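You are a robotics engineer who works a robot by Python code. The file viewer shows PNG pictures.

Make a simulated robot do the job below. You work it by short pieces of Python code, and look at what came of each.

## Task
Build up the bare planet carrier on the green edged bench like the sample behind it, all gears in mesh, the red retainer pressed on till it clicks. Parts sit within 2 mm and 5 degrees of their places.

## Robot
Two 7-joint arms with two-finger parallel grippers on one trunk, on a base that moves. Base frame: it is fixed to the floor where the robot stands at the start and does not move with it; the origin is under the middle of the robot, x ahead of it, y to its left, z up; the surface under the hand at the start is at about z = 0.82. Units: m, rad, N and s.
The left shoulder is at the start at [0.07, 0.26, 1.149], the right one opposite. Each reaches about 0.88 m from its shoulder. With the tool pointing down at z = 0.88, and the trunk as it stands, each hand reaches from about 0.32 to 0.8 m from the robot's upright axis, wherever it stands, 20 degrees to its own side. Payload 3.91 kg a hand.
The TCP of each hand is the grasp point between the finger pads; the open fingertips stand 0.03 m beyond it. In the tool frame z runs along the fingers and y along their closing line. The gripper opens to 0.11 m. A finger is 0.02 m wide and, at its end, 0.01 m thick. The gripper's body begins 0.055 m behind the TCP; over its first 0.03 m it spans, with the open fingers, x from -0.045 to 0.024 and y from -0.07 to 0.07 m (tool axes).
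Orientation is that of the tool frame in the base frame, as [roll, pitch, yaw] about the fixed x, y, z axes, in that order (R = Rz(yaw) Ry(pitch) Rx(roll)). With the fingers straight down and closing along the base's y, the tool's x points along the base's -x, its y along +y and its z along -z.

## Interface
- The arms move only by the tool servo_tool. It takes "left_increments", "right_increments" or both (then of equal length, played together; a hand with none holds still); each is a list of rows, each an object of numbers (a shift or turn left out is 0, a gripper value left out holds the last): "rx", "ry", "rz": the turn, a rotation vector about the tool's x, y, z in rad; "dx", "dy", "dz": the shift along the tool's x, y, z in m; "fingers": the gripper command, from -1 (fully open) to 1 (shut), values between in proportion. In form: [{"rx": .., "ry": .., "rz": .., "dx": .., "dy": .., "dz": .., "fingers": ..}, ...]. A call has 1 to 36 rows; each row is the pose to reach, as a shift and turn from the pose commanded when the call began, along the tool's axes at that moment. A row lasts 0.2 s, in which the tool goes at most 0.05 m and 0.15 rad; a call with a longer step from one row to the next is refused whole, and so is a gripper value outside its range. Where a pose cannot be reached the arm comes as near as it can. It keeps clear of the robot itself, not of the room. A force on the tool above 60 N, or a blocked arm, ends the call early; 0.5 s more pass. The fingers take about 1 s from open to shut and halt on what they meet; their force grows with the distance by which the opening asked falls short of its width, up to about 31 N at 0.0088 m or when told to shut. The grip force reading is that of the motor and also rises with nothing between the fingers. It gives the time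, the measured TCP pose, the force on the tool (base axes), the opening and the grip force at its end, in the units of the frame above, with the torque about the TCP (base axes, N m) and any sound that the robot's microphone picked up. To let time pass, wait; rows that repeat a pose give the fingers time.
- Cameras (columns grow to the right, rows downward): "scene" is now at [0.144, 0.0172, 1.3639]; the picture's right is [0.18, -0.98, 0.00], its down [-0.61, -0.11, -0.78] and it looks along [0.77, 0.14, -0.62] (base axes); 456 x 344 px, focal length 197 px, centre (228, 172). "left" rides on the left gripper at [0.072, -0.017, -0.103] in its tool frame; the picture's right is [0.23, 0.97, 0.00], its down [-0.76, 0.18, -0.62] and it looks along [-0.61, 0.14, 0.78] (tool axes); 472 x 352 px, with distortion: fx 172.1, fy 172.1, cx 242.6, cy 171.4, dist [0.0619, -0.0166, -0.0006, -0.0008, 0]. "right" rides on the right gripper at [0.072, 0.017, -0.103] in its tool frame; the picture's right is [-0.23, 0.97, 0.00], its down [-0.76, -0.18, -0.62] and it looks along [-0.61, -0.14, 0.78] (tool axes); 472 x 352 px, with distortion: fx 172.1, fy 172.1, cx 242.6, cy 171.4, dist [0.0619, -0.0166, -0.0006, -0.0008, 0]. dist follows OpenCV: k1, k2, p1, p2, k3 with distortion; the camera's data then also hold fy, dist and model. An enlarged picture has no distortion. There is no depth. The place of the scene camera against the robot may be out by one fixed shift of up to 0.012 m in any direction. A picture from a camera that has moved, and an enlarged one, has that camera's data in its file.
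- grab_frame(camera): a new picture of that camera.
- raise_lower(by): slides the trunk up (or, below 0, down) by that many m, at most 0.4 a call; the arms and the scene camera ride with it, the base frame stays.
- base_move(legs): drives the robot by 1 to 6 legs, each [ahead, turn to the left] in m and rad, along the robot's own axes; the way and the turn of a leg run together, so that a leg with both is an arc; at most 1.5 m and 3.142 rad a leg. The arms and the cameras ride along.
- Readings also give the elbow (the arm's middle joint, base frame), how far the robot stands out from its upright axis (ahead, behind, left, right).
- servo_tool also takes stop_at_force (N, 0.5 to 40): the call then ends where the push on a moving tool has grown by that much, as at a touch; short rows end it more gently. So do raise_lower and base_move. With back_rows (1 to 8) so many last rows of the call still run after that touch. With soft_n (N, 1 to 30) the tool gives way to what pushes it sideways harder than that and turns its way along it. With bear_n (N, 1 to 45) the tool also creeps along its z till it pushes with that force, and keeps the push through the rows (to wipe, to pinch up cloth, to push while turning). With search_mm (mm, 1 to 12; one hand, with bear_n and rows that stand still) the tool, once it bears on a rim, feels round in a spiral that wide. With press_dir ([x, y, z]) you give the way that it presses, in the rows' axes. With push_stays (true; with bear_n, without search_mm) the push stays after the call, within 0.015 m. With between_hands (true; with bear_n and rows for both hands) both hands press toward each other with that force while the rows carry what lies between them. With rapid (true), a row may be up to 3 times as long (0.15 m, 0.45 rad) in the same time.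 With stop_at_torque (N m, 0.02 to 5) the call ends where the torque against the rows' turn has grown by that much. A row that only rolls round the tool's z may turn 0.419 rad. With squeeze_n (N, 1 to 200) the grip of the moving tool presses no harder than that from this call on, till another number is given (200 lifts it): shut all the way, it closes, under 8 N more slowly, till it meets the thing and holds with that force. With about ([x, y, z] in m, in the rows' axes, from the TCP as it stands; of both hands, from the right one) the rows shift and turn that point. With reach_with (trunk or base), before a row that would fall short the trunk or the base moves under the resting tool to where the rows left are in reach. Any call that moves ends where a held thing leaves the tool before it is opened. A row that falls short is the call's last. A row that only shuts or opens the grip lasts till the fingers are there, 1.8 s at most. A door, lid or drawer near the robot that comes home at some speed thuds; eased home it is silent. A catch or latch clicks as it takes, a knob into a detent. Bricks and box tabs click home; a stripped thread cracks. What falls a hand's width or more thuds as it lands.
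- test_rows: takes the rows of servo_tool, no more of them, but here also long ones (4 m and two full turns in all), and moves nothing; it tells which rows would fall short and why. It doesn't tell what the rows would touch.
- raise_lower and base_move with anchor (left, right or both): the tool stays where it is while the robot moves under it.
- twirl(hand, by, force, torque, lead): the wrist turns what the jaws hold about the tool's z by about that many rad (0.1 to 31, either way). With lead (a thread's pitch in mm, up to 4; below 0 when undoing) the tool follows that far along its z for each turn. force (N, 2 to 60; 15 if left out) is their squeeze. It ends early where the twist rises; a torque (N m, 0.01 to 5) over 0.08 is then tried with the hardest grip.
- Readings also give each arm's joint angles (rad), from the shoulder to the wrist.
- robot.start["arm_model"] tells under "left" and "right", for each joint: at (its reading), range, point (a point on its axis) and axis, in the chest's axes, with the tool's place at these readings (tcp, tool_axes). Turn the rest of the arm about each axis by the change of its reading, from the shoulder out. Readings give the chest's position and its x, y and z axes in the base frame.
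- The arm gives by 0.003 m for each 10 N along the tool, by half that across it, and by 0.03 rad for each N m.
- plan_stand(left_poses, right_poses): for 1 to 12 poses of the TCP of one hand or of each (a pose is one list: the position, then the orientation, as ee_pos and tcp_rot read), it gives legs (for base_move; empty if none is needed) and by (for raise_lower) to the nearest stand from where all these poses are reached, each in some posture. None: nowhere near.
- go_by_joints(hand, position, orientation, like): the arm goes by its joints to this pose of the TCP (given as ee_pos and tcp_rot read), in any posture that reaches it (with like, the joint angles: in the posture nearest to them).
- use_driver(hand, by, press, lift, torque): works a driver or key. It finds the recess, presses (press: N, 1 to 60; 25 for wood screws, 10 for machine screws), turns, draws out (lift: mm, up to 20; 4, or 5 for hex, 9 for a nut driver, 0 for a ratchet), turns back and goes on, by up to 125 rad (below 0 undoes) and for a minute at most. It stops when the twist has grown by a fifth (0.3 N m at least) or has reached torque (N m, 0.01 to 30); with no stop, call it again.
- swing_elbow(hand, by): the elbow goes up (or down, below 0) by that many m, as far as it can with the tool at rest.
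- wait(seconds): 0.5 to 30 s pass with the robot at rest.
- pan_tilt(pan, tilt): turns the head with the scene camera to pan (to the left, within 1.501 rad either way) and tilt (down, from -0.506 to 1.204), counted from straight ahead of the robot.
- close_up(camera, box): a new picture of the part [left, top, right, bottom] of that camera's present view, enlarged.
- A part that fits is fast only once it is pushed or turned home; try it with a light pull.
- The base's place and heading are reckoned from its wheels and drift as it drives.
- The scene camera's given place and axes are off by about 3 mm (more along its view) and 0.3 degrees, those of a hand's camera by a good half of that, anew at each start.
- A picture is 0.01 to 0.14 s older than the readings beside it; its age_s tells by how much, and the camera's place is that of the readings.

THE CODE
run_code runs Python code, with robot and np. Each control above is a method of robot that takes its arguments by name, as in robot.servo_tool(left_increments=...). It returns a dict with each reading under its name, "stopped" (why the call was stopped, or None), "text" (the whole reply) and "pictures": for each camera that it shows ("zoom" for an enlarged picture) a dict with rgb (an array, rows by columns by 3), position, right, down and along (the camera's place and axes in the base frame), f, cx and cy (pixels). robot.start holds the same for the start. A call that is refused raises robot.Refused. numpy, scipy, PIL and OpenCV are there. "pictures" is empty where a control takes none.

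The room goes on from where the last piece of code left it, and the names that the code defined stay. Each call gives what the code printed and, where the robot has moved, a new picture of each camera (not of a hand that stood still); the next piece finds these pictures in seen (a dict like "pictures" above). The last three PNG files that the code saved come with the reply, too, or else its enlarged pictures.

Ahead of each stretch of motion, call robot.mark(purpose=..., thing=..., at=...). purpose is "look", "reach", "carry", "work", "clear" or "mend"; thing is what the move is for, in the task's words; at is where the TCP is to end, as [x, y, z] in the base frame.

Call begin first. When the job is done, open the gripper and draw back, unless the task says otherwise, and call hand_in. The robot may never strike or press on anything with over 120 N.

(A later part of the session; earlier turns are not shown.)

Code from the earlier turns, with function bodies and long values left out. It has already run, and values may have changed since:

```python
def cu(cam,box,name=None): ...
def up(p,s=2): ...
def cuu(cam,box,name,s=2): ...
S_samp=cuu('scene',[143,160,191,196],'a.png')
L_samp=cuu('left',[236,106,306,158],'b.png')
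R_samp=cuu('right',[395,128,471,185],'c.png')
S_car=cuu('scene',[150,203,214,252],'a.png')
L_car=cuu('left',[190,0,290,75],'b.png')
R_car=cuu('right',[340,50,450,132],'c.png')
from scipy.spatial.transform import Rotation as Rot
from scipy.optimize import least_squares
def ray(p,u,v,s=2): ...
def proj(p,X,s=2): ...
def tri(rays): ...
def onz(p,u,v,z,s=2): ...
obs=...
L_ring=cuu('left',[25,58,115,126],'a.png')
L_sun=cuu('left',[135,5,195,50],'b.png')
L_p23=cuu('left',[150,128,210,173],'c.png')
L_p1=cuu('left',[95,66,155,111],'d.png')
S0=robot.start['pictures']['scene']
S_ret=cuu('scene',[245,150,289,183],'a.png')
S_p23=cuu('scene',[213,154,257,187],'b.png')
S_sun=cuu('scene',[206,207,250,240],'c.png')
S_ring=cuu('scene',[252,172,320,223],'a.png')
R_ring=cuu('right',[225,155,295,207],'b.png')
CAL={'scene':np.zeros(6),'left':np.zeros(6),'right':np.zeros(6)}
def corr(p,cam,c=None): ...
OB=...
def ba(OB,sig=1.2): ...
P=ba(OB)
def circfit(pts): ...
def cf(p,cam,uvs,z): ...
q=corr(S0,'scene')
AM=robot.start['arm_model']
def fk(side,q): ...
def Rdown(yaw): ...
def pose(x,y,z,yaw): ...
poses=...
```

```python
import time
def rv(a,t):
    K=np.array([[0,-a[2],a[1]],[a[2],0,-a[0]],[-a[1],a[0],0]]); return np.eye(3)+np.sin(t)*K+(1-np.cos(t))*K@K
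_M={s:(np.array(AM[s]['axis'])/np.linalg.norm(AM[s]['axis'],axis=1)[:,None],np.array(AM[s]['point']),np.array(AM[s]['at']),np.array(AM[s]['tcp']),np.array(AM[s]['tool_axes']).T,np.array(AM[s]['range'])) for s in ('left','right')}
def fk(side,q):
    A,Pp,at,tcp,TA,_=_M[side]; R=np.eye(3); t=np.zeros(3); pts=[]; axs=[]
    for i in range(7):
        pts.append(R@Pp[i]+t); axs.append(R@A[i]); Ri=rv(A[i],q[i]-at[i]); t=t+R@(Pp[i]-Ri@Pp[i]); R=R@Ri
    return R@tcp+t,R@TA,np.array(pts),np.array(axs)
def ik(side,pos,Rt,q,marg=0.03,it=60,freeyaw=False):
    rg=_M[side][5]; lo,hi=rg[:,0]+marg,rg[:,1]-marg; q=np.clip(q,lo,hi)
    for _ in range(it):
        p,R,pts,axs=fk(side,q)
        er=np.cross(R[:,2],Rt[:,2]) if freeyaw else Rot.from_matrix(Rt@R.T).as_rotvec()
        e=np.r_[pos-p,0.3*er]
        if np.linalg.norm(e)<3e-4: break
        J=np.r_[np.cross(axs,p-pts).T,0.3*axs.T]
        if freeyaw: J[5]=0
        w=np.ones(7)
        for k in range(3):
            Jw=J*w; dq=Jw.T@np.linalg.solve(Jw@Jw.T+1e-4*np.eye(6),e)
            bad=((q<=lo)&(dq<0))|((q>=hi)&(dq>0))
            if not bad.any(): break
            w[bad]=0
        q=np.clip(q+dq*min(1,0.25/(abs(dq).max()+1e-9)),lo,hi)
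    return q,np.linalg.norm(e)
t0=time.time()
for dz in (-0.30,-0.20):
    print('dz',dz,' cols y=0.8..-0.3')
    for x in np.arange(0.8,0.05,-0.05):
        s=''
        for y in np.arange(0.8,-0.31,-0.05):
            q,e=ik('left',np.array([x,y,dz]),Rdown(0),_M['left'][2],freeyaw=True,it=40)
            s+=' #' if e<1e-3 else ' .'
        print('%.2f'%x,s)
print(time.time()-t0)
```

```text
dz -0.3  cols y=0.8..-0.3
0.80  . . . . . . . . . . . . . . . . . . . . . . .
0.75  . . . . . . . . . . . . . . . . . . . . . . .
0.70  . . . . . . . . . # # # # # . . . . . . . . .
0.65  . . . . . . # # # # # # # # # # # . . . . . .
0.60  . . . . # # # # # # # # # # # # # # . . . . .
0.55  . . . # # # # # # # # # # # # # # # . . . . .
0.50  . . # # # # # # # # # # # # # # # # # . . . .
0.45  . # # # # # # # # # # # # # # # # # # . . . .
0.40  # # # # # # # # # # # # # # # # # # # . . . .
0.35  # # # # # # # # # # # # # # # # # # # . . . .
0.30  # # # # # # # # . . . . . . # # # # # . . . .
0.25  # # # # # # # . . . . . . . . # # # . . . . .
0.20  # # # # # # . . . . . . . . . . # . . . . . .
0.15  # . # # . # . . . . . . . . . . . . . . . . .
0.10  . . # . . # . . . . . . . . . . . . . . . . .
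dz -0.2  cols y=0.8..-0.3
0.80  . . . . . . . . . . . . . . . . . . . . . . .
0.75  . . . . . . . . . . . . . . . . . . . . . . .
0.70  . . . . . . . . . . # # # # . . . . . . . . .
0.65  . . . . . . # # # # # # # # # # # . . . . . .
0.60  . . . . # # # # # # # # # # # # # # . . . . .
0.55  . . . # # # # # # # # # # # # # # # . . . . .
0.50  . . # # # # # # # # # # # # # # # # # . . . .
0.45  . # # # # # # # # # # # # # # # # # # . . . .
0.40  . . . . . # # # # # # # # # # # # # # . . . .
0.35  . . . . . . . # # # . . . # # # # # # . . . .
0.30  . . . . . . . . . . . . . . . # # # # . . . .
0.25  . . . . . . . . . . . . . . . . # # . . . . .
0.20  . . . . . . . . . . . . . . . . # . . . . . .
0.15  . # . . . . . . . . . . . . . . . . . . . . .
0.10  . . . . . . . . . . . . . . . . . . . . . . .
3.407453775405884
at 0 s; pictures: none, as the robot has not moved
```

```python
sh=np.array([0.07,-0.26])
for dz in (-0.2,-0.25,-0.3,-0.35,-0.4):
    s='dz %.2f '%dz
    for ang in (20,0,-20,-40,-55):
        ok=[]
        for r in np.arange(0.2,0.7,0.01):
            xy=sh+r*np.array([np.cos(np.radians(ang)),np.sin(np.radians(ang))])
            q,e=ik('right',np.r_[xy,dz],Rdown(0),_M['right'][2],freeyaw=True,it=40)
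            if e<1e-3: ok.append(r)
        s+=' | %d: %.2f-%.2f'%(ang,min(ok),max(ok))
    print(s)
R0=robot.start['pictures']['right']
for z in (0,0.1,0.2,0.3): print(z,[onz(R0,*uv,z,s=1)[:2] for uv in [(198,1),(215,15),(240,21),(265,14),(280,1)]])
p=cuu('right',[120,0,360,180],'a.png')
p=cuu('scene',[0,172,228,344],'b.png')
p=cuu('scene',[180,172,408,344],'c.png')
```

```text
dz -0.20  | 20: 0.29-0.64 | 0: 0.30-0.63 | -20: 0.30-0.63 | -40: 0.40-0.62 | -55: 0.59-0.62
dz -0.25  | 20: 0.29-0.64 | 0: 0.29-0.64 | -20: 0.29-0.63 | -40: 0.30-0.63 | -55: 0.53-0.63
dz -0.30  | 20: 0.27-0.64 | 0: 0.27-0.64 | -20: 0.28-0.64 | -40: 0.28-0.64 | -55: 0.28-0.64
dz -0.35  | 20: 0.25-0.63 | 0: 0.25-0.63 | -20: 0.25-0.63 | -40: 0.25-0.64 | -55: 0.25-0.64
dz -0.40  | 20: 0.21-0.62 | 0: 0.21-0.62 | -20: 0.21-0.63 | -40: 0.21-0.63 | -55: 0.21-0.64
0 [array([ 0.1472, -0.2571]), array([ 0.2154, -0.1889]), array([ 0.268 , -0.0639]), array([0.2722, 0.0728]), array([0.2426, 0.1549])]
0.1 [array([ 0.1597, -0.2415]), array([ 0.2225, -0.1787]), array([ 0.2709, -0.0635]), array([0.2748, 0.0625]), array([0.2476, 0.1381])]
0.2 [array([ 0.1721, -0.2259]), array([ 0.2296, -0.1685]), array([ 0.2739, -0.0631]), array([0.2774, 0.0521]), array([0.2525, 0.1213])]
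0.3 [array([ 0.1846, -0.2104]), array([ 0.2367, -0.1583]), array([ 0.2769, -0.0627]), array([0.2801, 0.0417]), array([0.2575, 0.1045])]
at 0 s; pictures: a.png, b.png, c.png
```

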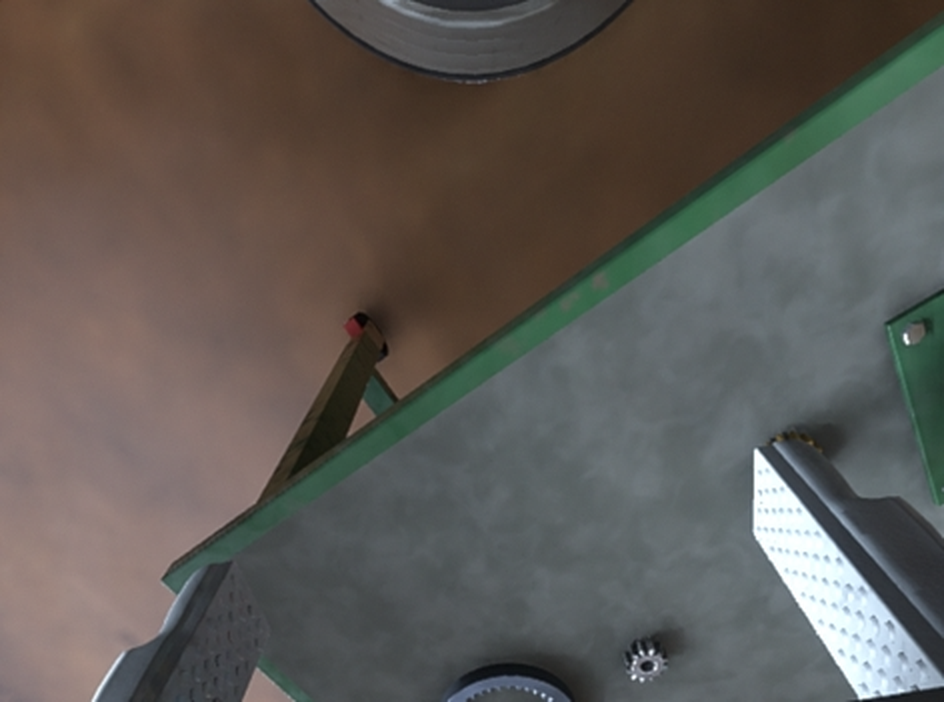

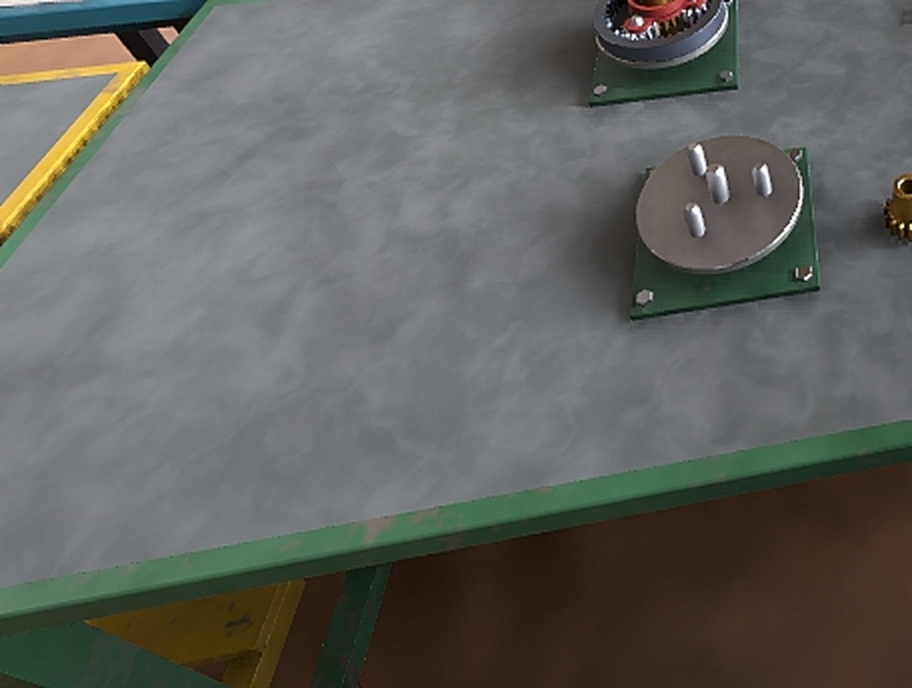

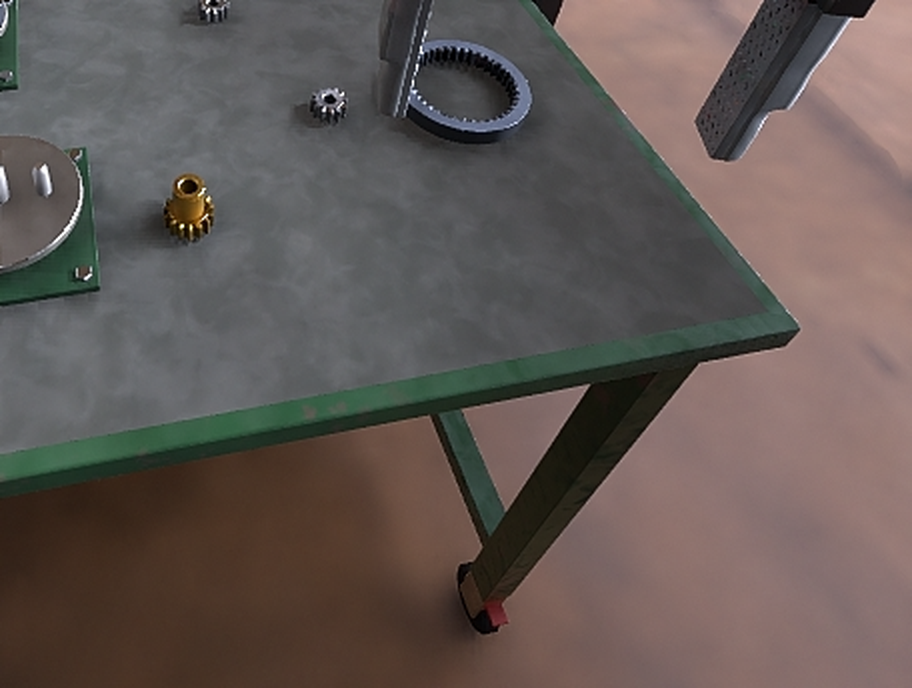

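```python
robot.mark(purpose='look',thing='bench edge and planet carrier',at=[0.38,-0.075,1.169])
r=robot.pan_tilt(pan=-0.3,tilt=0.95); print(r['text'])
```

```text
time_s: 1.3
left_ee_pos: [0.572, 0.2663, 1.2064]
left_tcp_rot: [3.141, 0.0, 3.141]
left_contact_force: [-0.5, -0.2, -0.1]
left_moment: [0.0, -0.01, -0.02]
left_grip_width: 0.1099
left_grasp_force: 0.0
left_joint angles: [2.459, 0.199, -2.452, 1.166, -1.459, 1.021, 2.185]
left_elbow: [0.3231, 0.3125, 1.4221]
right_ee_pos: [0.3798, -0.0754, 1.1689]
right_tcp_rot: [3.141, 0.0, 3.141]
right_contact_force: [0.2, -0.4, -0.6]
right_moment: [0.01, -0.04, -0.01]
right_grip_width: 0.1098
right_grasp_force: 0.1
right_joint angles: [2.34, 0.244, -1.522, 1.974, -1.459, 0.777, -2.918]
right_elbow: [0.3373, -0.32, 1.4094]
trunk travel left (down, up): [-0.659, 0.281]
robot x, y, heading: [-0.0012, 0.0018, -0.002]
stands out: [0.627, 0.284, 0.396, 0.38]
chest position: [0.0007, 0.0, 1.1484]
chest axes: [[1.0, 0.0, -0.0002], [0.0, 1.0, 0.0], [0.0002, 0.0, 1.0]]
head pan, tilt: [-0.3, 0.948]
at 1 s; pictures: scene
```

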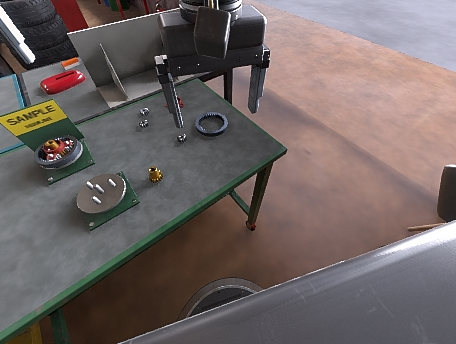

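```python
print(onz(seen['scene'],235,297,0.8,s=1))
robot.mark(purpose='reach',thing='sun gear',at=[0.47,0.197,1.169])
r=robot.base_move(legs=[[0.125,0.62]]); print(r['text']); last=r
```

```text
[ 0.1507 -0.0481  0.8   ]
time_s: 4.1
left_ee_pos: [0.4201, 0.5921, 1.2061]
left_tcp_rot: [3.141, 0.0, -2.508]
left_contact_force: [-0.4, 0.0, -0.8]
left_moment: [0.0, 0.01, 0.0]
left_grip_width: 0.1099
left_grasp_force: 0.1
left_joint angles: [2.459, 0.199, -2.452, 1.164, -1.461, 1.021, 2.183]
left_elbow: [0.1934, 0.483, 1.4248]
right_ee_pos: [0.467, 0.2001, 1.1682]
right_tcp_rot: [-3.141, 0.0, -2.509]
right_contact_force: [0.4, -0.4, -0.1]
right_moment: [0.03, -0.02, -0.02]
right_grip_width: 0.1098
right_grasp_force: 0.0
right_joint angles: [2.34, 0.244, -1.522, 1.974, -1.461, 0.777, -2.918]
right_elbow: [0.5813, -0.0225, 1.4099]
trunk travel left (down, up): [-0.659, 0.281]
robot x, y, heading: [0.1158, 0.0387, 0.634]
stands out: [0.627, 0.284, 0.396, 0.381]
chest position: [0.1171, 0.037, 1.1483]
chest axes: [[0.8059, 0.592, 0.0002], [-0.592, 0.8059, 0.0003], [0.0001, -0.0004, 1.0]]
head pan, tilt: [-0.3, 0.948]
at 4 s; pictures: scene, right, left
```

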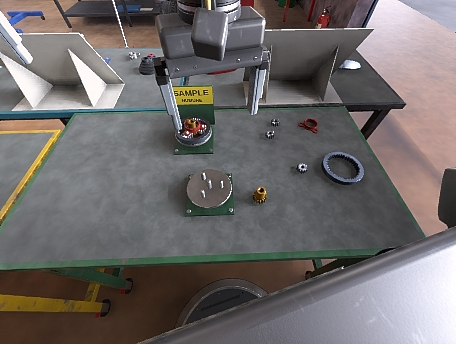

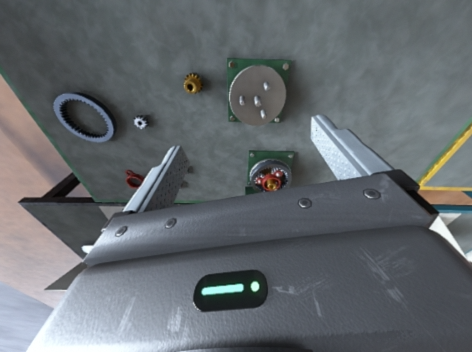

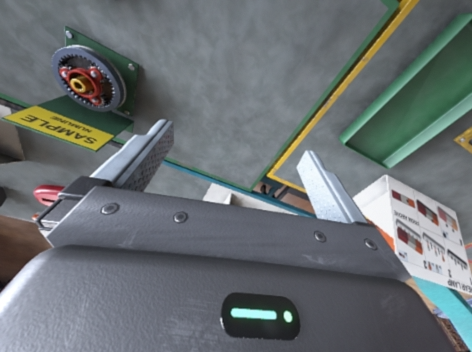

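```python
def look(cam,X,half=0.05,name=None,maxzoom=6.5):
    g=robot.grab_frame(camera=cam)['pictures'][cam]
    X=np.array(X,float); H,W=g['rgb'].shape[:2]
    q=corr(g,cam)
    pts=proj(q,X+half*np.array([[np.cos(a),np.sin(a),0] for a in np.linspace(0,6.28,12)]),s=1); c=(pts.max(0)+pts.min(0))/2
    w,h=np.ptp(pts,axis=0); w=max(w,h*W/H,W/maxzoom); w=min(w,W); h=w*H/W
    l=np.clip(c[0]-w/2,0,W-w); t=np.clip(c[1]-h/2,0,H-h)
    p=cu(cam,[int(round(l)),int(round(t)),int(round(l+w)),int(round(t+h))]); p['cam']=cam
    if name: up(p).save(name)
    return p
S1_car=look('scene',[.5,.242,.875],.075,'a.png')
R1_car=look('right',[.5,.242,.875],.075,'b.png')
R1_sun=look('right',[.534,.0975,.845],.04,'c.png')
```

```text
at 4 s; pictures: a.png, b.png, c.png
```

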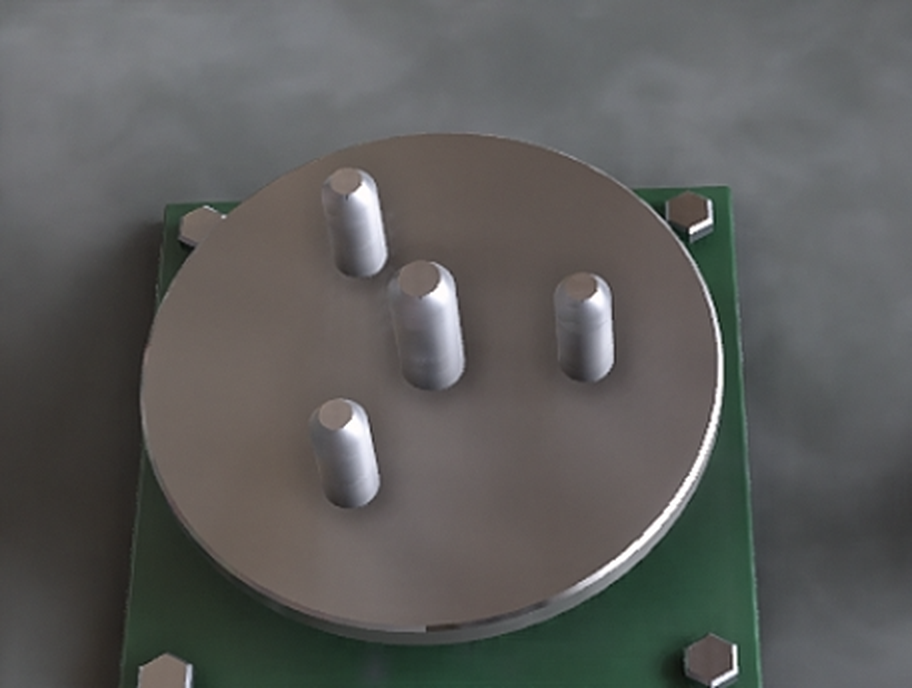

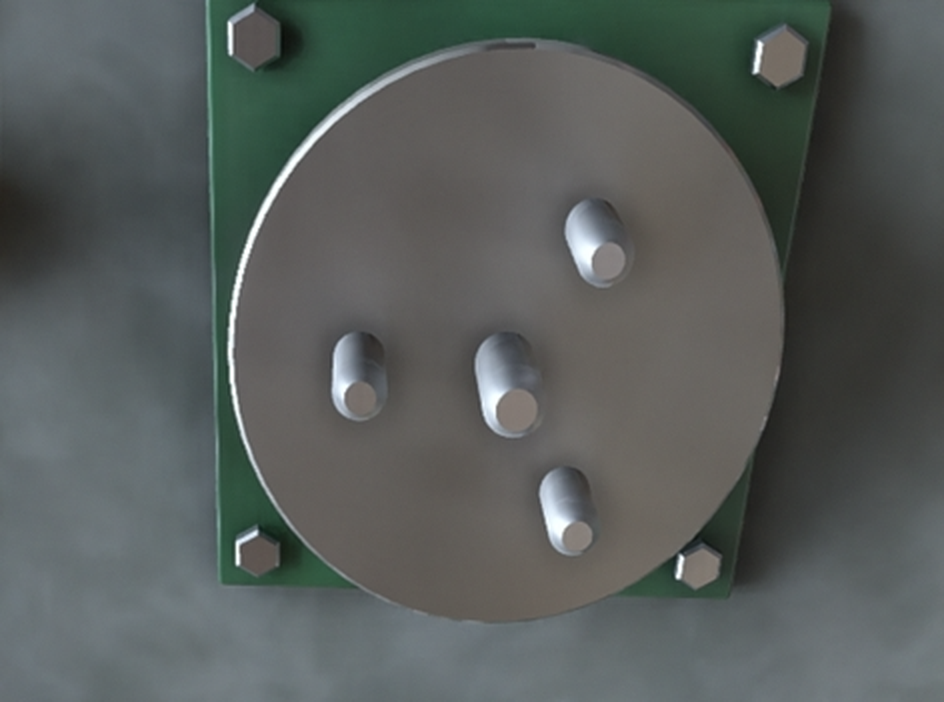

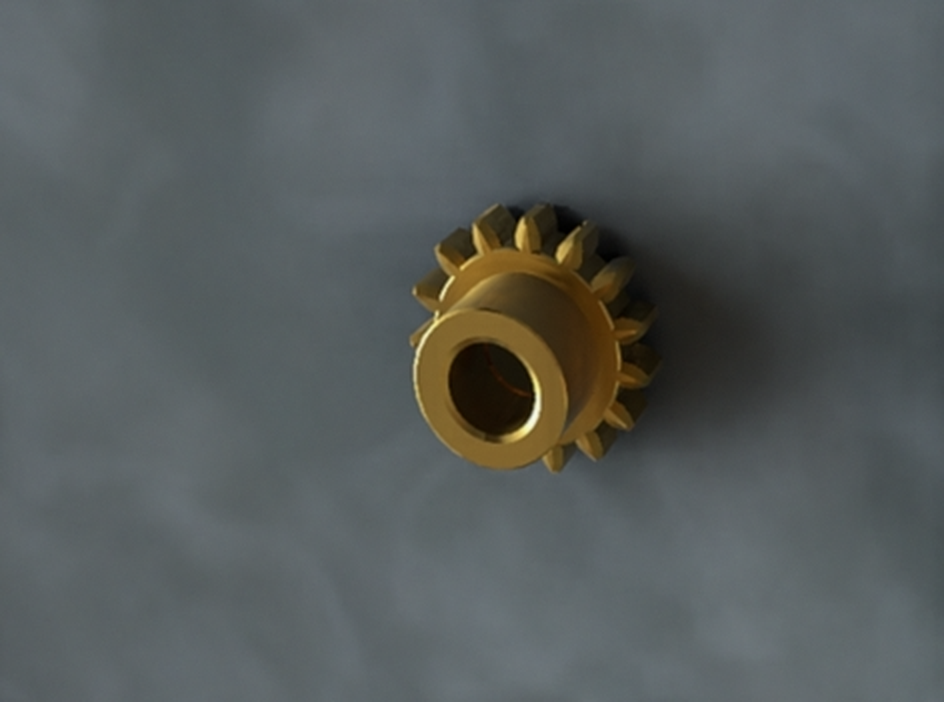

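```python
S1_sun=look('scene',[.60,.05,.845],.04,'a.png')
S1_far=look('scene',[.86,.06,.83],.04,'b.png')
R1_ring=look('right',[.71,-.09,.83],.11,'c.png')
```

```text
at 4 s; pictures: a.png, b.png, c.png
```

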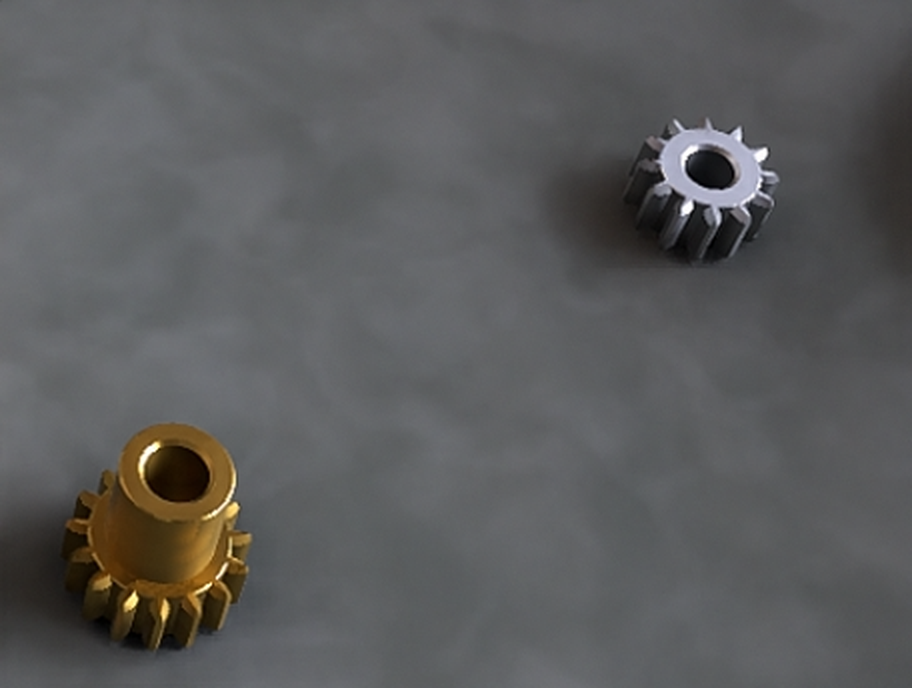

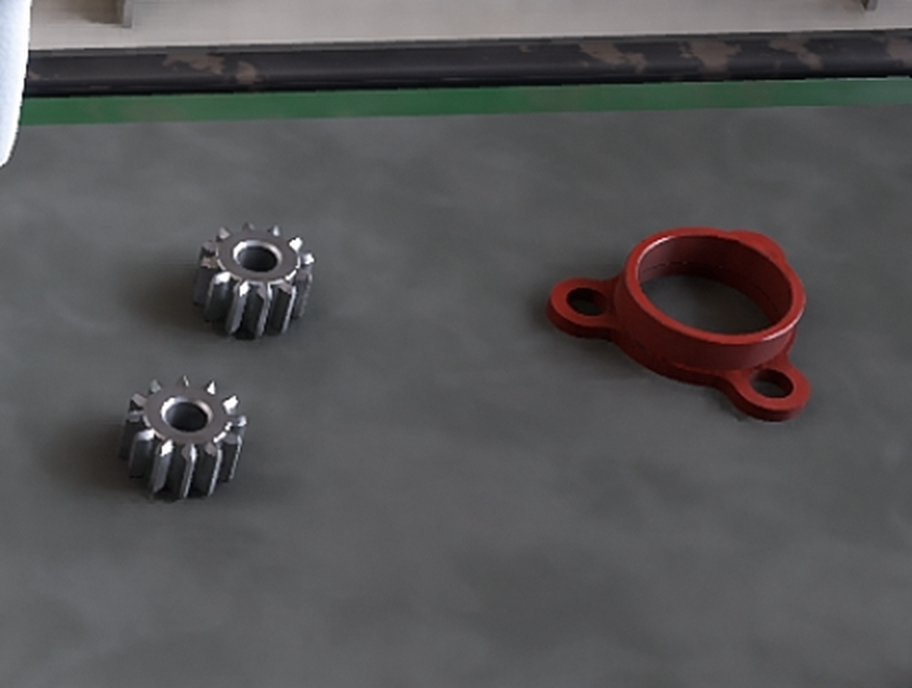

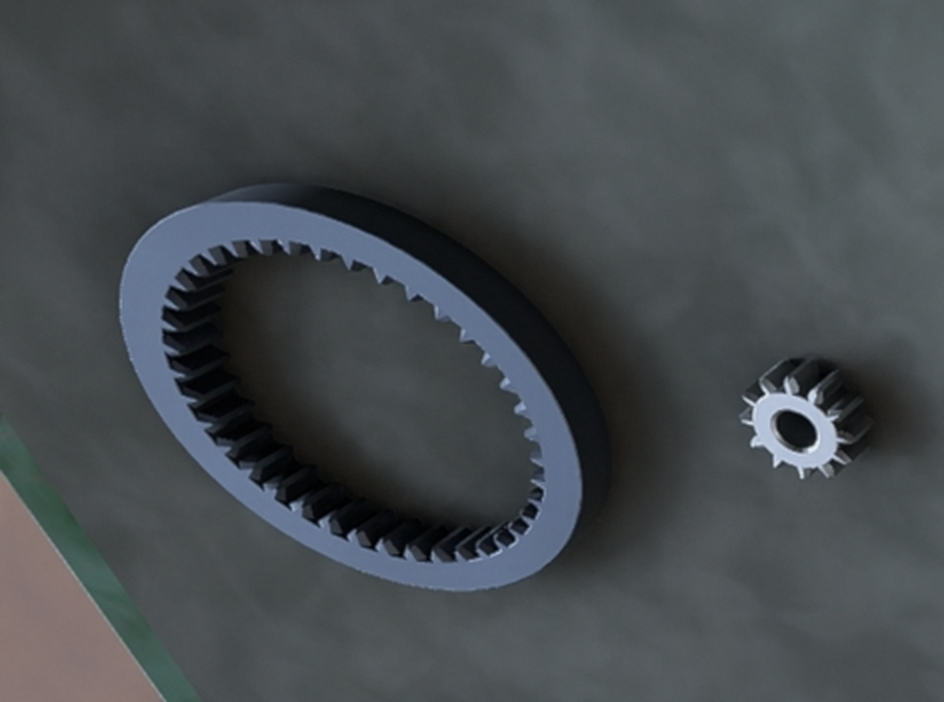

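```python
CAL['scene0']=CAL['scene'].copy()
OB0=[(p,'scene0' if c=='scene' else c,k,uv) for p,c,k,uv in OB]
OB1=[]
def addob(p,**kw):
    for k,uv in kw.items(): OB1.append((p,p['cam'],k,uv))
addob(S1_car,c=(420,278),near=(336,414),right=(581,286),far=(346,181),bFR=(689,211),bNR=(711,657))
addob(R1_car,c=(516,410),near=(608,261),right=(360,399),far=(577,536),bFR=(258,553),bNR=(253,38))
addob(R1_sun,sun=(491,390)); addob(S1_sun,sun=(175,471),p1=(711,165)); addob(S1_far,p2=(187,414),p3=(257,256)); addob(R1_ring,p1=(794,430))
def ba(sig=1.2,show=True):
    ALL=[(o,0) for o in OB0]+[(o,1) for o in OB1]
    names=sorted({o[2] for o,_ in ALL})
    X0=[P[n] if n in P else tri([ray(corr(p,c),*uv) for (p,c,k,uv),_ in ALL if k==n])[0] for n in names]
    pri=np.array(([.007]*3+[.004]*3)*2+([.0012,.0012,.002]+[.002]*3)*2+[.005,.005,.01])
    cams=['scene0','scene','left','right']; N=27
    def f(x):
        r=[x[:N]/pri,(x[:6]-x[6:12])/np.array([.004]*3+[.001]*3)]
        Rz=rv([0,0,1],x[26]); t=np.r_[x[24:26],0]; cache={}
        for (p,c,k,uv),new in ALL:
            i=cams.index(c); j=names.index(k); X=x[N+3*j:N+3+3*j]
            if not new: X=Rz@X+t
            if id(p) not in cache: cache[id(p)]=corr(p,c,x[6*i:6*i+6])
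            d=(X-p['position'])@p['along']
            r.append((proj(cache[id(p)],X)[0]-uv)/np.hypot(sig,0.00012*2*p['f']/d))
        return np.concatenate(r)
    s=least_squares(f,np.concatenate([CAL[c] for c in cams]+[np.zeros(3)]+X0),x_scale=1e-3)
    sd=np.sqrt(np.diag(np.linalg.inv(s.jac.T@s.jac)))
    for i,c in enumerate(cams): CAL[c]=s.x[6*i:6*i+6]; print(c,np.round(CAL[c]*1000,2),np.round(sd[6*i:6*i+6]*1000,2))
    print('odo',s.x[24:27])
    for j,n in enumerate(names): P[n]=s.x[N+3*j:N+3+3*j]; print(n,P[n],np.round(sd[N+3*j:N+3+3*j]*1000,1))
    print('res',np.round(s.fun[N+6+2*len(OB0):],1))
ba()
def angs(p,cam,uvs,c,z):
    q=corr(p,cam); X=np.array([onz(q,*uv,z) for uv in uvs]); d=X[:,:2]-c[:2]
    a=np.degrees(np.unwrap(np.arctan2(d[:,1],d[:,0]))); print(np.round(a,1),np.round(np.linalg.norm(d,axis=1)*1000,1),'step',np.polyfit(range(len(a)),a,1)); return a
angs(R1_sun,'right',[(411,343),(413,291),(436,250),(475,224),(526,218),(581,228),(625,265),(645,325),(648,380),(631,428),(597,458),(556,472)],P['sun'],P['p1'][2]-.001)
```

```text
scene0 [-3.77 -5.53 -2.27 -0.43 -3.39  0.53] [1.21 1.47 1.69 1.7  1.49 1.52]
scene [-5.53 -6.39 -3.14 -0.34 -3.34  0.59] [1.42 1.41 1.6  1.74 1.64 1.54]
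left [ 1.01 -1.66  2.2   1.17  0.35  0.18] [1.06 1.07 1.47 1.68 1.65 1.34]
right [-0.93  1.55 -1.22 -2.63 -1.96  1.11] [1.11 0.99 1.35 1.54 1.19 1.19]
odo [ 0.0023 -0.     -0.0123]
bFR [0.572  0.2146 0.8308] [1.6 1.1 2.8]
bNR [0.4614 0.1714 0.8312] [1.3 1.2 2.8]
c [0.495  0.2483 0.8954] [1.3 1.1 2.5]
far [0.5162 0.2748 0.8903] [1.4 1.  2.5]
near [0.4615 0.2535 0.8901] [1.2 1.  2.5]
p1 [ 0.6774 -0.0014  0.837 ] [2.  1.9 2.8]
p2 [0.7987 0.1308 0.8367] [2.6 1.5 2.9]
p3 [0.8735 0.1249 0.8364] [3.1 1.5 3. ]
right [0.5076 0.2169 0.8898] [1.4 1.1 2.5]
sa [0.6551 0.3932 0.8898] [2.  1.3 2.7]
sb [0.7011 0.3567 0.8899] [2.2 1.2 2.7]
ssun [0.6886 0.3882 0.9073] [2.1 1.3 2.6]
sun [0.5309 0.1038 0.8646] [1.5 1.4 2.6]
res [-0.4 -0.  -0.3  0.1 -0.2 -0.3  0.3 -0.2  0.3  0.1  0.5  0.3  0.1  0.2  0.4 -0.3 -0.1 -0.1  0.3  0.6 -0.3  0.4  0.4 -0.  -1.1 -0.5  0.2 -0.  -0.4
  0.3 -0.5 -0.   0.5 -0.1  0.7  0.1]
[ -69.4  -93.5 -117.  -141.1 -166.2 -190.4 -212.3 -236.8 -261.  -285.7 -309.7 -332.7] [20.4 20.5 20.3 20.3 20.7 22.7 23.3 21.6 21.1 20.9 20.5 20.6] step [-23.9667 -69.5062]
at 4 s; pictures: none, as the robot has not moved
```

```python
def orth(M): U,_,Vt=np.linalg.svd(M); return U@Vt
def camM(p): return orth(np.stack([p['right'],p['down'],p['along']],1))
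MCT=orth(_M['right'][4]).T@camM(R0); PCT=np.array([0.0724,0.0166,-0.1034])
def tcp_of(p):
    R=camM(p)@MCT.T; return np.array(p['position'])-R@PCT,R
def tcp(): return tcp_of(robot.grab_frame(camera='right')['pictures']['right'])
def yaw_of(R): return np.degrees(np.arctan2(-R[1,0],-R[0,0]))
def Rd(deg): return Rdown(np.radians(deg))
def fing(w): return float(np.clip(1-2*w/0.11,-1,1))
def row(p0,R0_,p,R,w=None):
    d=R0_.T@(np.array(p)-p0); r=Rot.from_matrix(R0_.T@R).as_rotvec()
    o=dict(dx=d[0],dy=d[1],dz=d[2],rx=r[0],ry=r[1],rz=r[2]); o={k:float(v) for k,v in o.items()}
    if w is not None: o['fingers']=fing(w)
    return o
def plan(wps,R1,w=None,v=0.042,wv=0.135,acc=0.014,rot=(0.0,1.0),rad=0.05,wfrom=0):
    p0,Ra=tcp(); W=[p0]+[np.array(x,float) for x in wps]
    if np.isscalar(R1): R1=Rd(R1)
    pts=[W[0]]
    for i in range(1,len(W)-1):
        a,b,c=W[i-1],W[i],W[i+1]; la,lc=np.linalg.norm(a-b),np.linalg.norm(c-b)
        A=b+(a-b)/la*min(rad,la*(0.7 if i==1 else .5)); C=b+(c-b)/lc*min(rad,lc*(0.7 if i==len(W)-2 else .5))
        for t in np.linspace(0,1,20): pts.append((1-t)**2*A+2*t*(1-t)*b+t*t*C)
    pts.append(W[-1]); pts=np.array(pts); s=np.r_[0,np.cumsum(np.linalg.norm(np.diff(pts,axis=0),axis=1))]; L=max(s[-1],1e-6)
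    dr=Rot.from_matrix(Ra.T@R1).as_rotvec()
    for n in range(2,37):
        k=np.arange(n)+.5; nr=max(1.,min(n/2,v/acc)); sp=np.minimum(1,np.minimum(k,n-k)/nr); u=np.cumsum(sp)/sp.sum()
        ur=np.clip((u-rot[0])/(rot[1]-rot[0]),0,1)
        st=np.diff(np.r_[0,u])*L
        if st.max()<=v and np.abs(np.diff(st)).max()<=acc*1.05 and st[0]<=acc*.7 and np.diff(np.r_[0,ur]).max()*np.linalg.norm(dr)<=wv: break
    rows=[]
    for i in range(n):
        p=np.array([np.interp(u[i]*L,s,pts[:,j]) for j in range(3)])
        rows.append(row(p0,Ra,p,Ra@Rot.from_rotvec(dr*ur[i]).as_matrix(),w if i>=wfrom else None))
    return rows
def rep(r):
    global last; last=r
    p,R=tcp()
    print('t',r['time_s'],'stop',r['stopped'],'| tcp',p,'yaw %.2f'%yaw_of(R),'tilt',np.round(np.degrees(R[:2,2]),2),'| ee',r['right_ee_pos'],'\n   F',r['right_contact_force'],'M',r['right_moment'],'w',r['right_grip_width'],'gf',r['right_grasp_force'],'q',r['right_joint angles'],'chest',r['chest position'])
    known=('time_s','left_','right_ee','right_tcp','right_contact_force:','right_moment','right_gr','right_joint','right_elbow','trunk','robot x','stands','chest','head')
    for l in r['text'].split('\n'):
        if not l.startswith(known): print('   >>',l)
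def run(rows,**kw):
    r=robot.servo_tool(right_increments=rows,**kw); rep(r); return r
def test(rows): print(len(rows),robot.test_rows(right_increments=rows)['text'])
CH=np.array(last['chest position']); CR=np.array(last['chest axes']).T
def ikb(p,yaw,q=None):
    q=np.array(last['right_joint angles']) if q is None else q
    return ik('right',CR.T@(np.array(p)-CH),CR.T@Rd(yaw),q,marg=0.005,it=100)
print(tcp())
for n,p,y in [('sun',[.531,.104,.878],-9),('sunup',[.531,.104,.96],-9),('car',[.495,.248,.96],-9),('car',[.516,.275,.9],51),('car',[.516,.275,.9],-129),('p1',[.677,0,.853],-20),('p2',[.8,.131,.853],-40),('p3',[.8735,.125,.853],-40),('ret',[.905,-.006,.857],-40),('ring',[.67,-.125,.853],-40)]:
    print(n,*ikb(p,y))
rows=plan([[.531,.104,.99],[.531,.104,.925]],-9,w=0.05); test(rows)
```

```text
(array([0.4662, 0.2014, 1.1678]), array([[-0.8056, -0.5925,  0.0004],
       [-0.5925,  0.8056,  0.0003],
       [-0.0005,  0.    , -1.    ]]))
sun [ 1.7158  0.5053 -1.7941  2.3896 -1.3743 -0.0234 -2.0542] 2.735540267650298e-05
sunup [ 1.9096  0.5328 -1.6812  2.4325 -1.3897  0.2377 -2.0167] 0.00024574756580498613
car [ 1.8998  0.1557 -1.719   1.9926 -1.3491  0.2576 -2.0805] 1.619797898004002e-05
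car [ 2.244  -0.2012 -2.5606  1.9051 -0.3543  0.3469 -2.997 ] 0.001222156506841205
car [ 1.7208  0.1249 -1.7197  1.8142 -1.4093  0.1137 -0.1402] 3.629996508544485e-05
p1 [ 1.6831  0.9702 -1.8523  2.1081 -1.3767 -0.0411 -2.6049] 5.57748302774618e-06
p2 [ 1.6922  0.5637 -1.9567  1.3025 -1.2876  0.1828 -2.6359] 4.040815182350819e-05
p3 [ 1.6679  0.4267 -2.0944  0.8203 -1.2657  0.3898 -2.9502] 2.3433483962086874e-05
ret [ 1.7939  0.675  -2.3375  1.0229 -1.1043  0.4642 -2.9893] 3.330318137275771e-05
ring [ 1.8735  1.3202 -2.0692  2.2349 -1.3643 -0.0666 -2.4915] 9.238032856556172e-06
10 every row is in reach
at 4 s; pictures: scene
```

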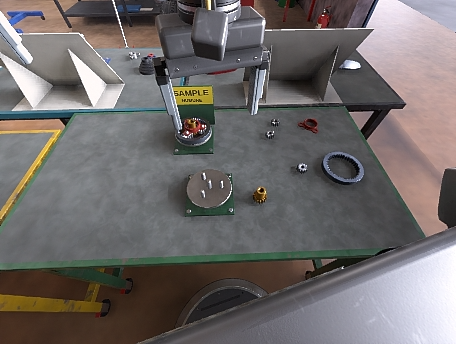

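```python
robot.mark(purpose='reach',thing='sun gear',at=[.531,.104,.878])
r=run(plan([[.531,.104,.99],[.531,.104,.912]],-9,w=0.05))
R2_sun=look('right',[.531,.104,.85],.035,'a.png')
R2_car=look('right',[.495,.248,.875],.06,'b.png')
```

```text
t 6.5 stop None | tcp [0.5309 0.1057 0.9116] yaw -9.04 tilt [-0.14 -0.35] | ee [0.532, 0.1043, 0.9116] 
   F [-0.5, 0.3, -0.3] M [0.02, 0.0, -0.05] w 0.0498 gf 0.0 q [1.939, 0.478, -1.957, 2.409, -1.194, 0.072, -2.04] chest [0.1171, 0.0375, 1.1486]
   >> right joints allow a turn about the tool's z of: [5.061, -0.873]
at 6 s; pictures: scene, right, a.png, b.png
```

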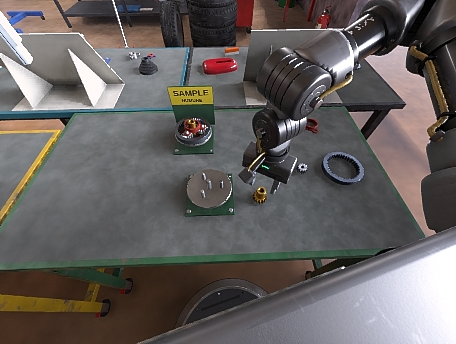

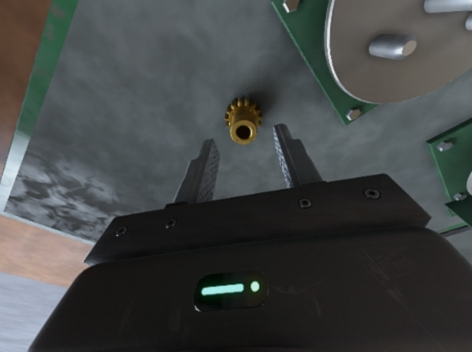

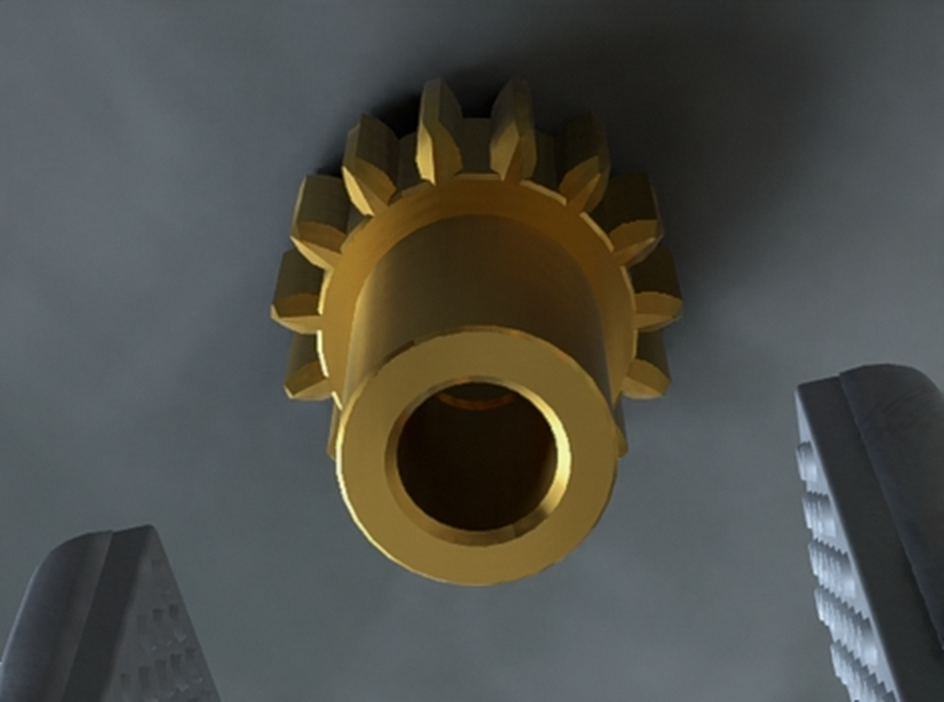

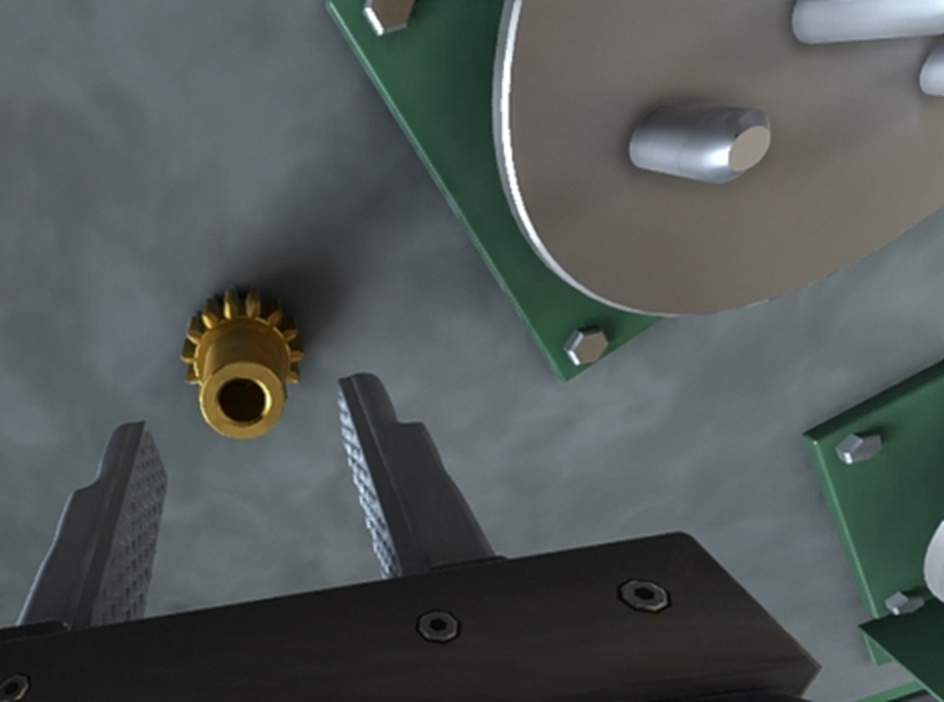

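```python
from scipy.ndimage import map_coordinates, gaussian_filter
from scipy.optimize import minimize
from PIL import ImageDraw
def circ(c,r,n=90,a0=0,a1=360):
    a=np.radians(np.linspace(a0,a1,n,endpoint=False)); return np.array(c)+r*np.c_[np.cos(a),np.sin(a),0*a]
def samp(im,uv): return np.stack([map_coordinates(im[...,k],[uv[:,1]-.5,uv[:,0]-.5],order=1,mode='nearest') for k in range(3)],1)
def edgefit(p,c,r,win=0.0008,a0=0,a1=360,verbose=True):
    q=corr(p,p['cam']); im=gaussian_filter(p['rgb'].astype(float),(0.7,0.7,0)); c=np.array(c,float)
    for it in range(3):
        offs=np.linspace(-win,win,41)
        V=np.array([samp(im,proj(q,circ(c,r+o,120,a0,a1),s=1)) for o in offs])
        G=np.linalg.norm(np.gradient(V,axis=0),axis=2); k=G.argmax(0); ok=(k>0)&(k<40)
        u=circ([0,0,0],1,120,a0,a1); pts=(c+u*(r+offs[k])[:,None])[ok]
        s=least_squares(lambda x:(np.linalg.norm(pts[:,:2]-x[:2],axis=1)-x[2])*1000,np.r_[c[:2],r],loss='cauchy',f_scale=0.1,x_scale=1e-3)
        c[:2]=s.x[:2]; r=s.x[2]; win=max(win*.7,0.0004)
    uv=proj(q,c)[0]
    if verbose: print('circle',c,'r %.2f'%(r*1000),'n',ok.sum(),'med %.2f'%np.median(abs(s.fun)),'uv',np.round(uv,1))
    return c,r,uv
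def overlay(p,curves,name,dots=()):
    q=corr(p,p['cam']); im=up(p); d=ImageDraw.Draw(im)
    for X in curves:
        uv=proj(q,X); d.line([tuple(x) for x in uv]+[tuple(uv[0])],fill=(0,255,0),width=1)
    for X in dots:
        for u,v in proj(q,X): d.ellipse([u-2,v-2,u+2,v+2],fill=(255,0,255))
    im.save(name)
c,r_=cf(R2_sun,'right',[(335,460),(618,455),(475,586),(475,325)],P['sun'][2])
c,r_,uv=edgefit(R2_sun,np.r_[c,P['sun'][2]],0.0081)
addob(R2_sun,sun=tuple(uv)); addob(R2_car,right=(749,148),bFR=(591,346))
ba()
def intool(p,uv,z):
    o,d=ray(corr(p,'right'),*uv); t,R=tcp_of(p); o=R.T@(o-t); d=R.T@d; return o+d*(z-o[2])/d[2]
for z in (0.028,0.03,0.032): print(intool(R2_sun,(153,526),z),intool(R2_sun,(796,386),z), intool(R2_car,(168,480),z))
```

```text
[0.5312 0.1045] 12.62 [-0. -0.  0.  0.]
circle [0.5317 0.1042 0.8646] r 8.01 n 108 med 0.11 uv [475.8 467.1]
scene0 [-3.27 -5.82 -1.52 -0.18 -3.33 -0.14] [0.96 1.36 1.01 1.64 1.47 1.43]
scene [-5.51 -7.04 -2.37 -0.06 -3.39 -0.28] [0.98 1.16 1.2  1.68 1.62 1.44]
left [ 0.31 -1.73  2.19  1.38 -0.08 -0.37] [0.81 0.95 1.1  1.56 1.6  1.23]
right [-1.06  1.82 -0.85 -3.24 -1.84  0.9 ] [0.59 0.8  0.98 1.28 1.08 1.15]
odo [ 0.0019 -0.0007 -0.0128]
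bFR [0.5721 0.2147 0.832 ] [0.7 0.6 1.5]
bNR [0.462  0.1715 0.8322] [0.5 0.5 1.6]
c [0.4954 0.2482 0.8962] [0.5 0.6 1.4]
far [0.5165 0.2748 0.8912] [0.6 0.6 1.5]
near [0.462  0.2535 0.8909] [0.5 0.5 1.4]
p1 [ 0.6775 -0.0007  0.8382] [0.8 0.6 1.5]
p2 [0.7984 0.1313 0.838 ] [1.2 0.7 1.7]
p3 [0.8729 0.1254 0.8377] [1.5 0.8 1.8]
right [0.5079 0.2169 0.8906] [0.5 0.5 1.4]
sa [0.655  0.393  0.8907] [1.  1.  1.7]
sb [0.7009 0.3566 0.8908] [1.1 0.9 1.6]
ssun [0.6884 0.388  0.9082] [1.1 1.  1.6]
sun [0.5313 0.1042 0.8658] [0.6 0.5 1.4]
res [-0.3 -0.  -0.3  0.1 -0.2 -0.   0.3 -0.2  0.1  0.1  0.5  0.3  0.2  0.2  0.4 -0.4 -0.1 -0.3  0.4  0.5 -0.1  0.3  0.3 -0.  -1.3  0.1  0.3 -0.4 -0.3
  0.3 -0.6 -0.   0.4 -0.1  0.6  0.4 -0.3 -1.   0.6  0.8 -0.7  1. ]
[ 0.0086 -0.0255  0.028 ] [0.0087 0.026  0.028 ] [-0.011  -0.0256  0.028 ]
[ 0.0077 -0.0261  0.03  ] [0.0077 0.0261 0.03  ] [-0.0123 -0.0262  0.03  ]
[ 0.0067 -0.0267  0.032 ] [0.0068 0.0263 0.032 ] [-0.0135 -0.0268  0.032 ]
at 6 s; pictures: none, as the robot has not moved
```

```python
def hold(rw,w=None,f=None):
    o=dict(rw)
    if w is not None: o['fingers']=fing(w)
    if f is not None: o['fingers']=f
    return o
rows=plan([[.5313,.1042,.877]],-9,w=0.036); rows.append(hold(rows[-1],f=1))
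r=run(rows)
R3_sun=look('right',[.531,.104,.85],.035,'a.png')
```

```text
t 8.1 stop None | tcp [0.5324 0.103  0.8787] yaw -9.01 tilt [0.38 0.3 ] | ee [0.5333, 0.1011, 0.8778] 
   F [0.5, 1.1, 0.3] M [0.02, 0.0, 0.04] w 0.0245 gf 30.8 q [1.848, 0.475, -1.99, 2.393, -1.196, -0.044, -2.063] chest [0.1173, 0.0375, 1.1486]
   >> right joints allow a turn about the tool's z of: [5.061, -0.873]
at 8 s; pictures: scene, right, a.png
```

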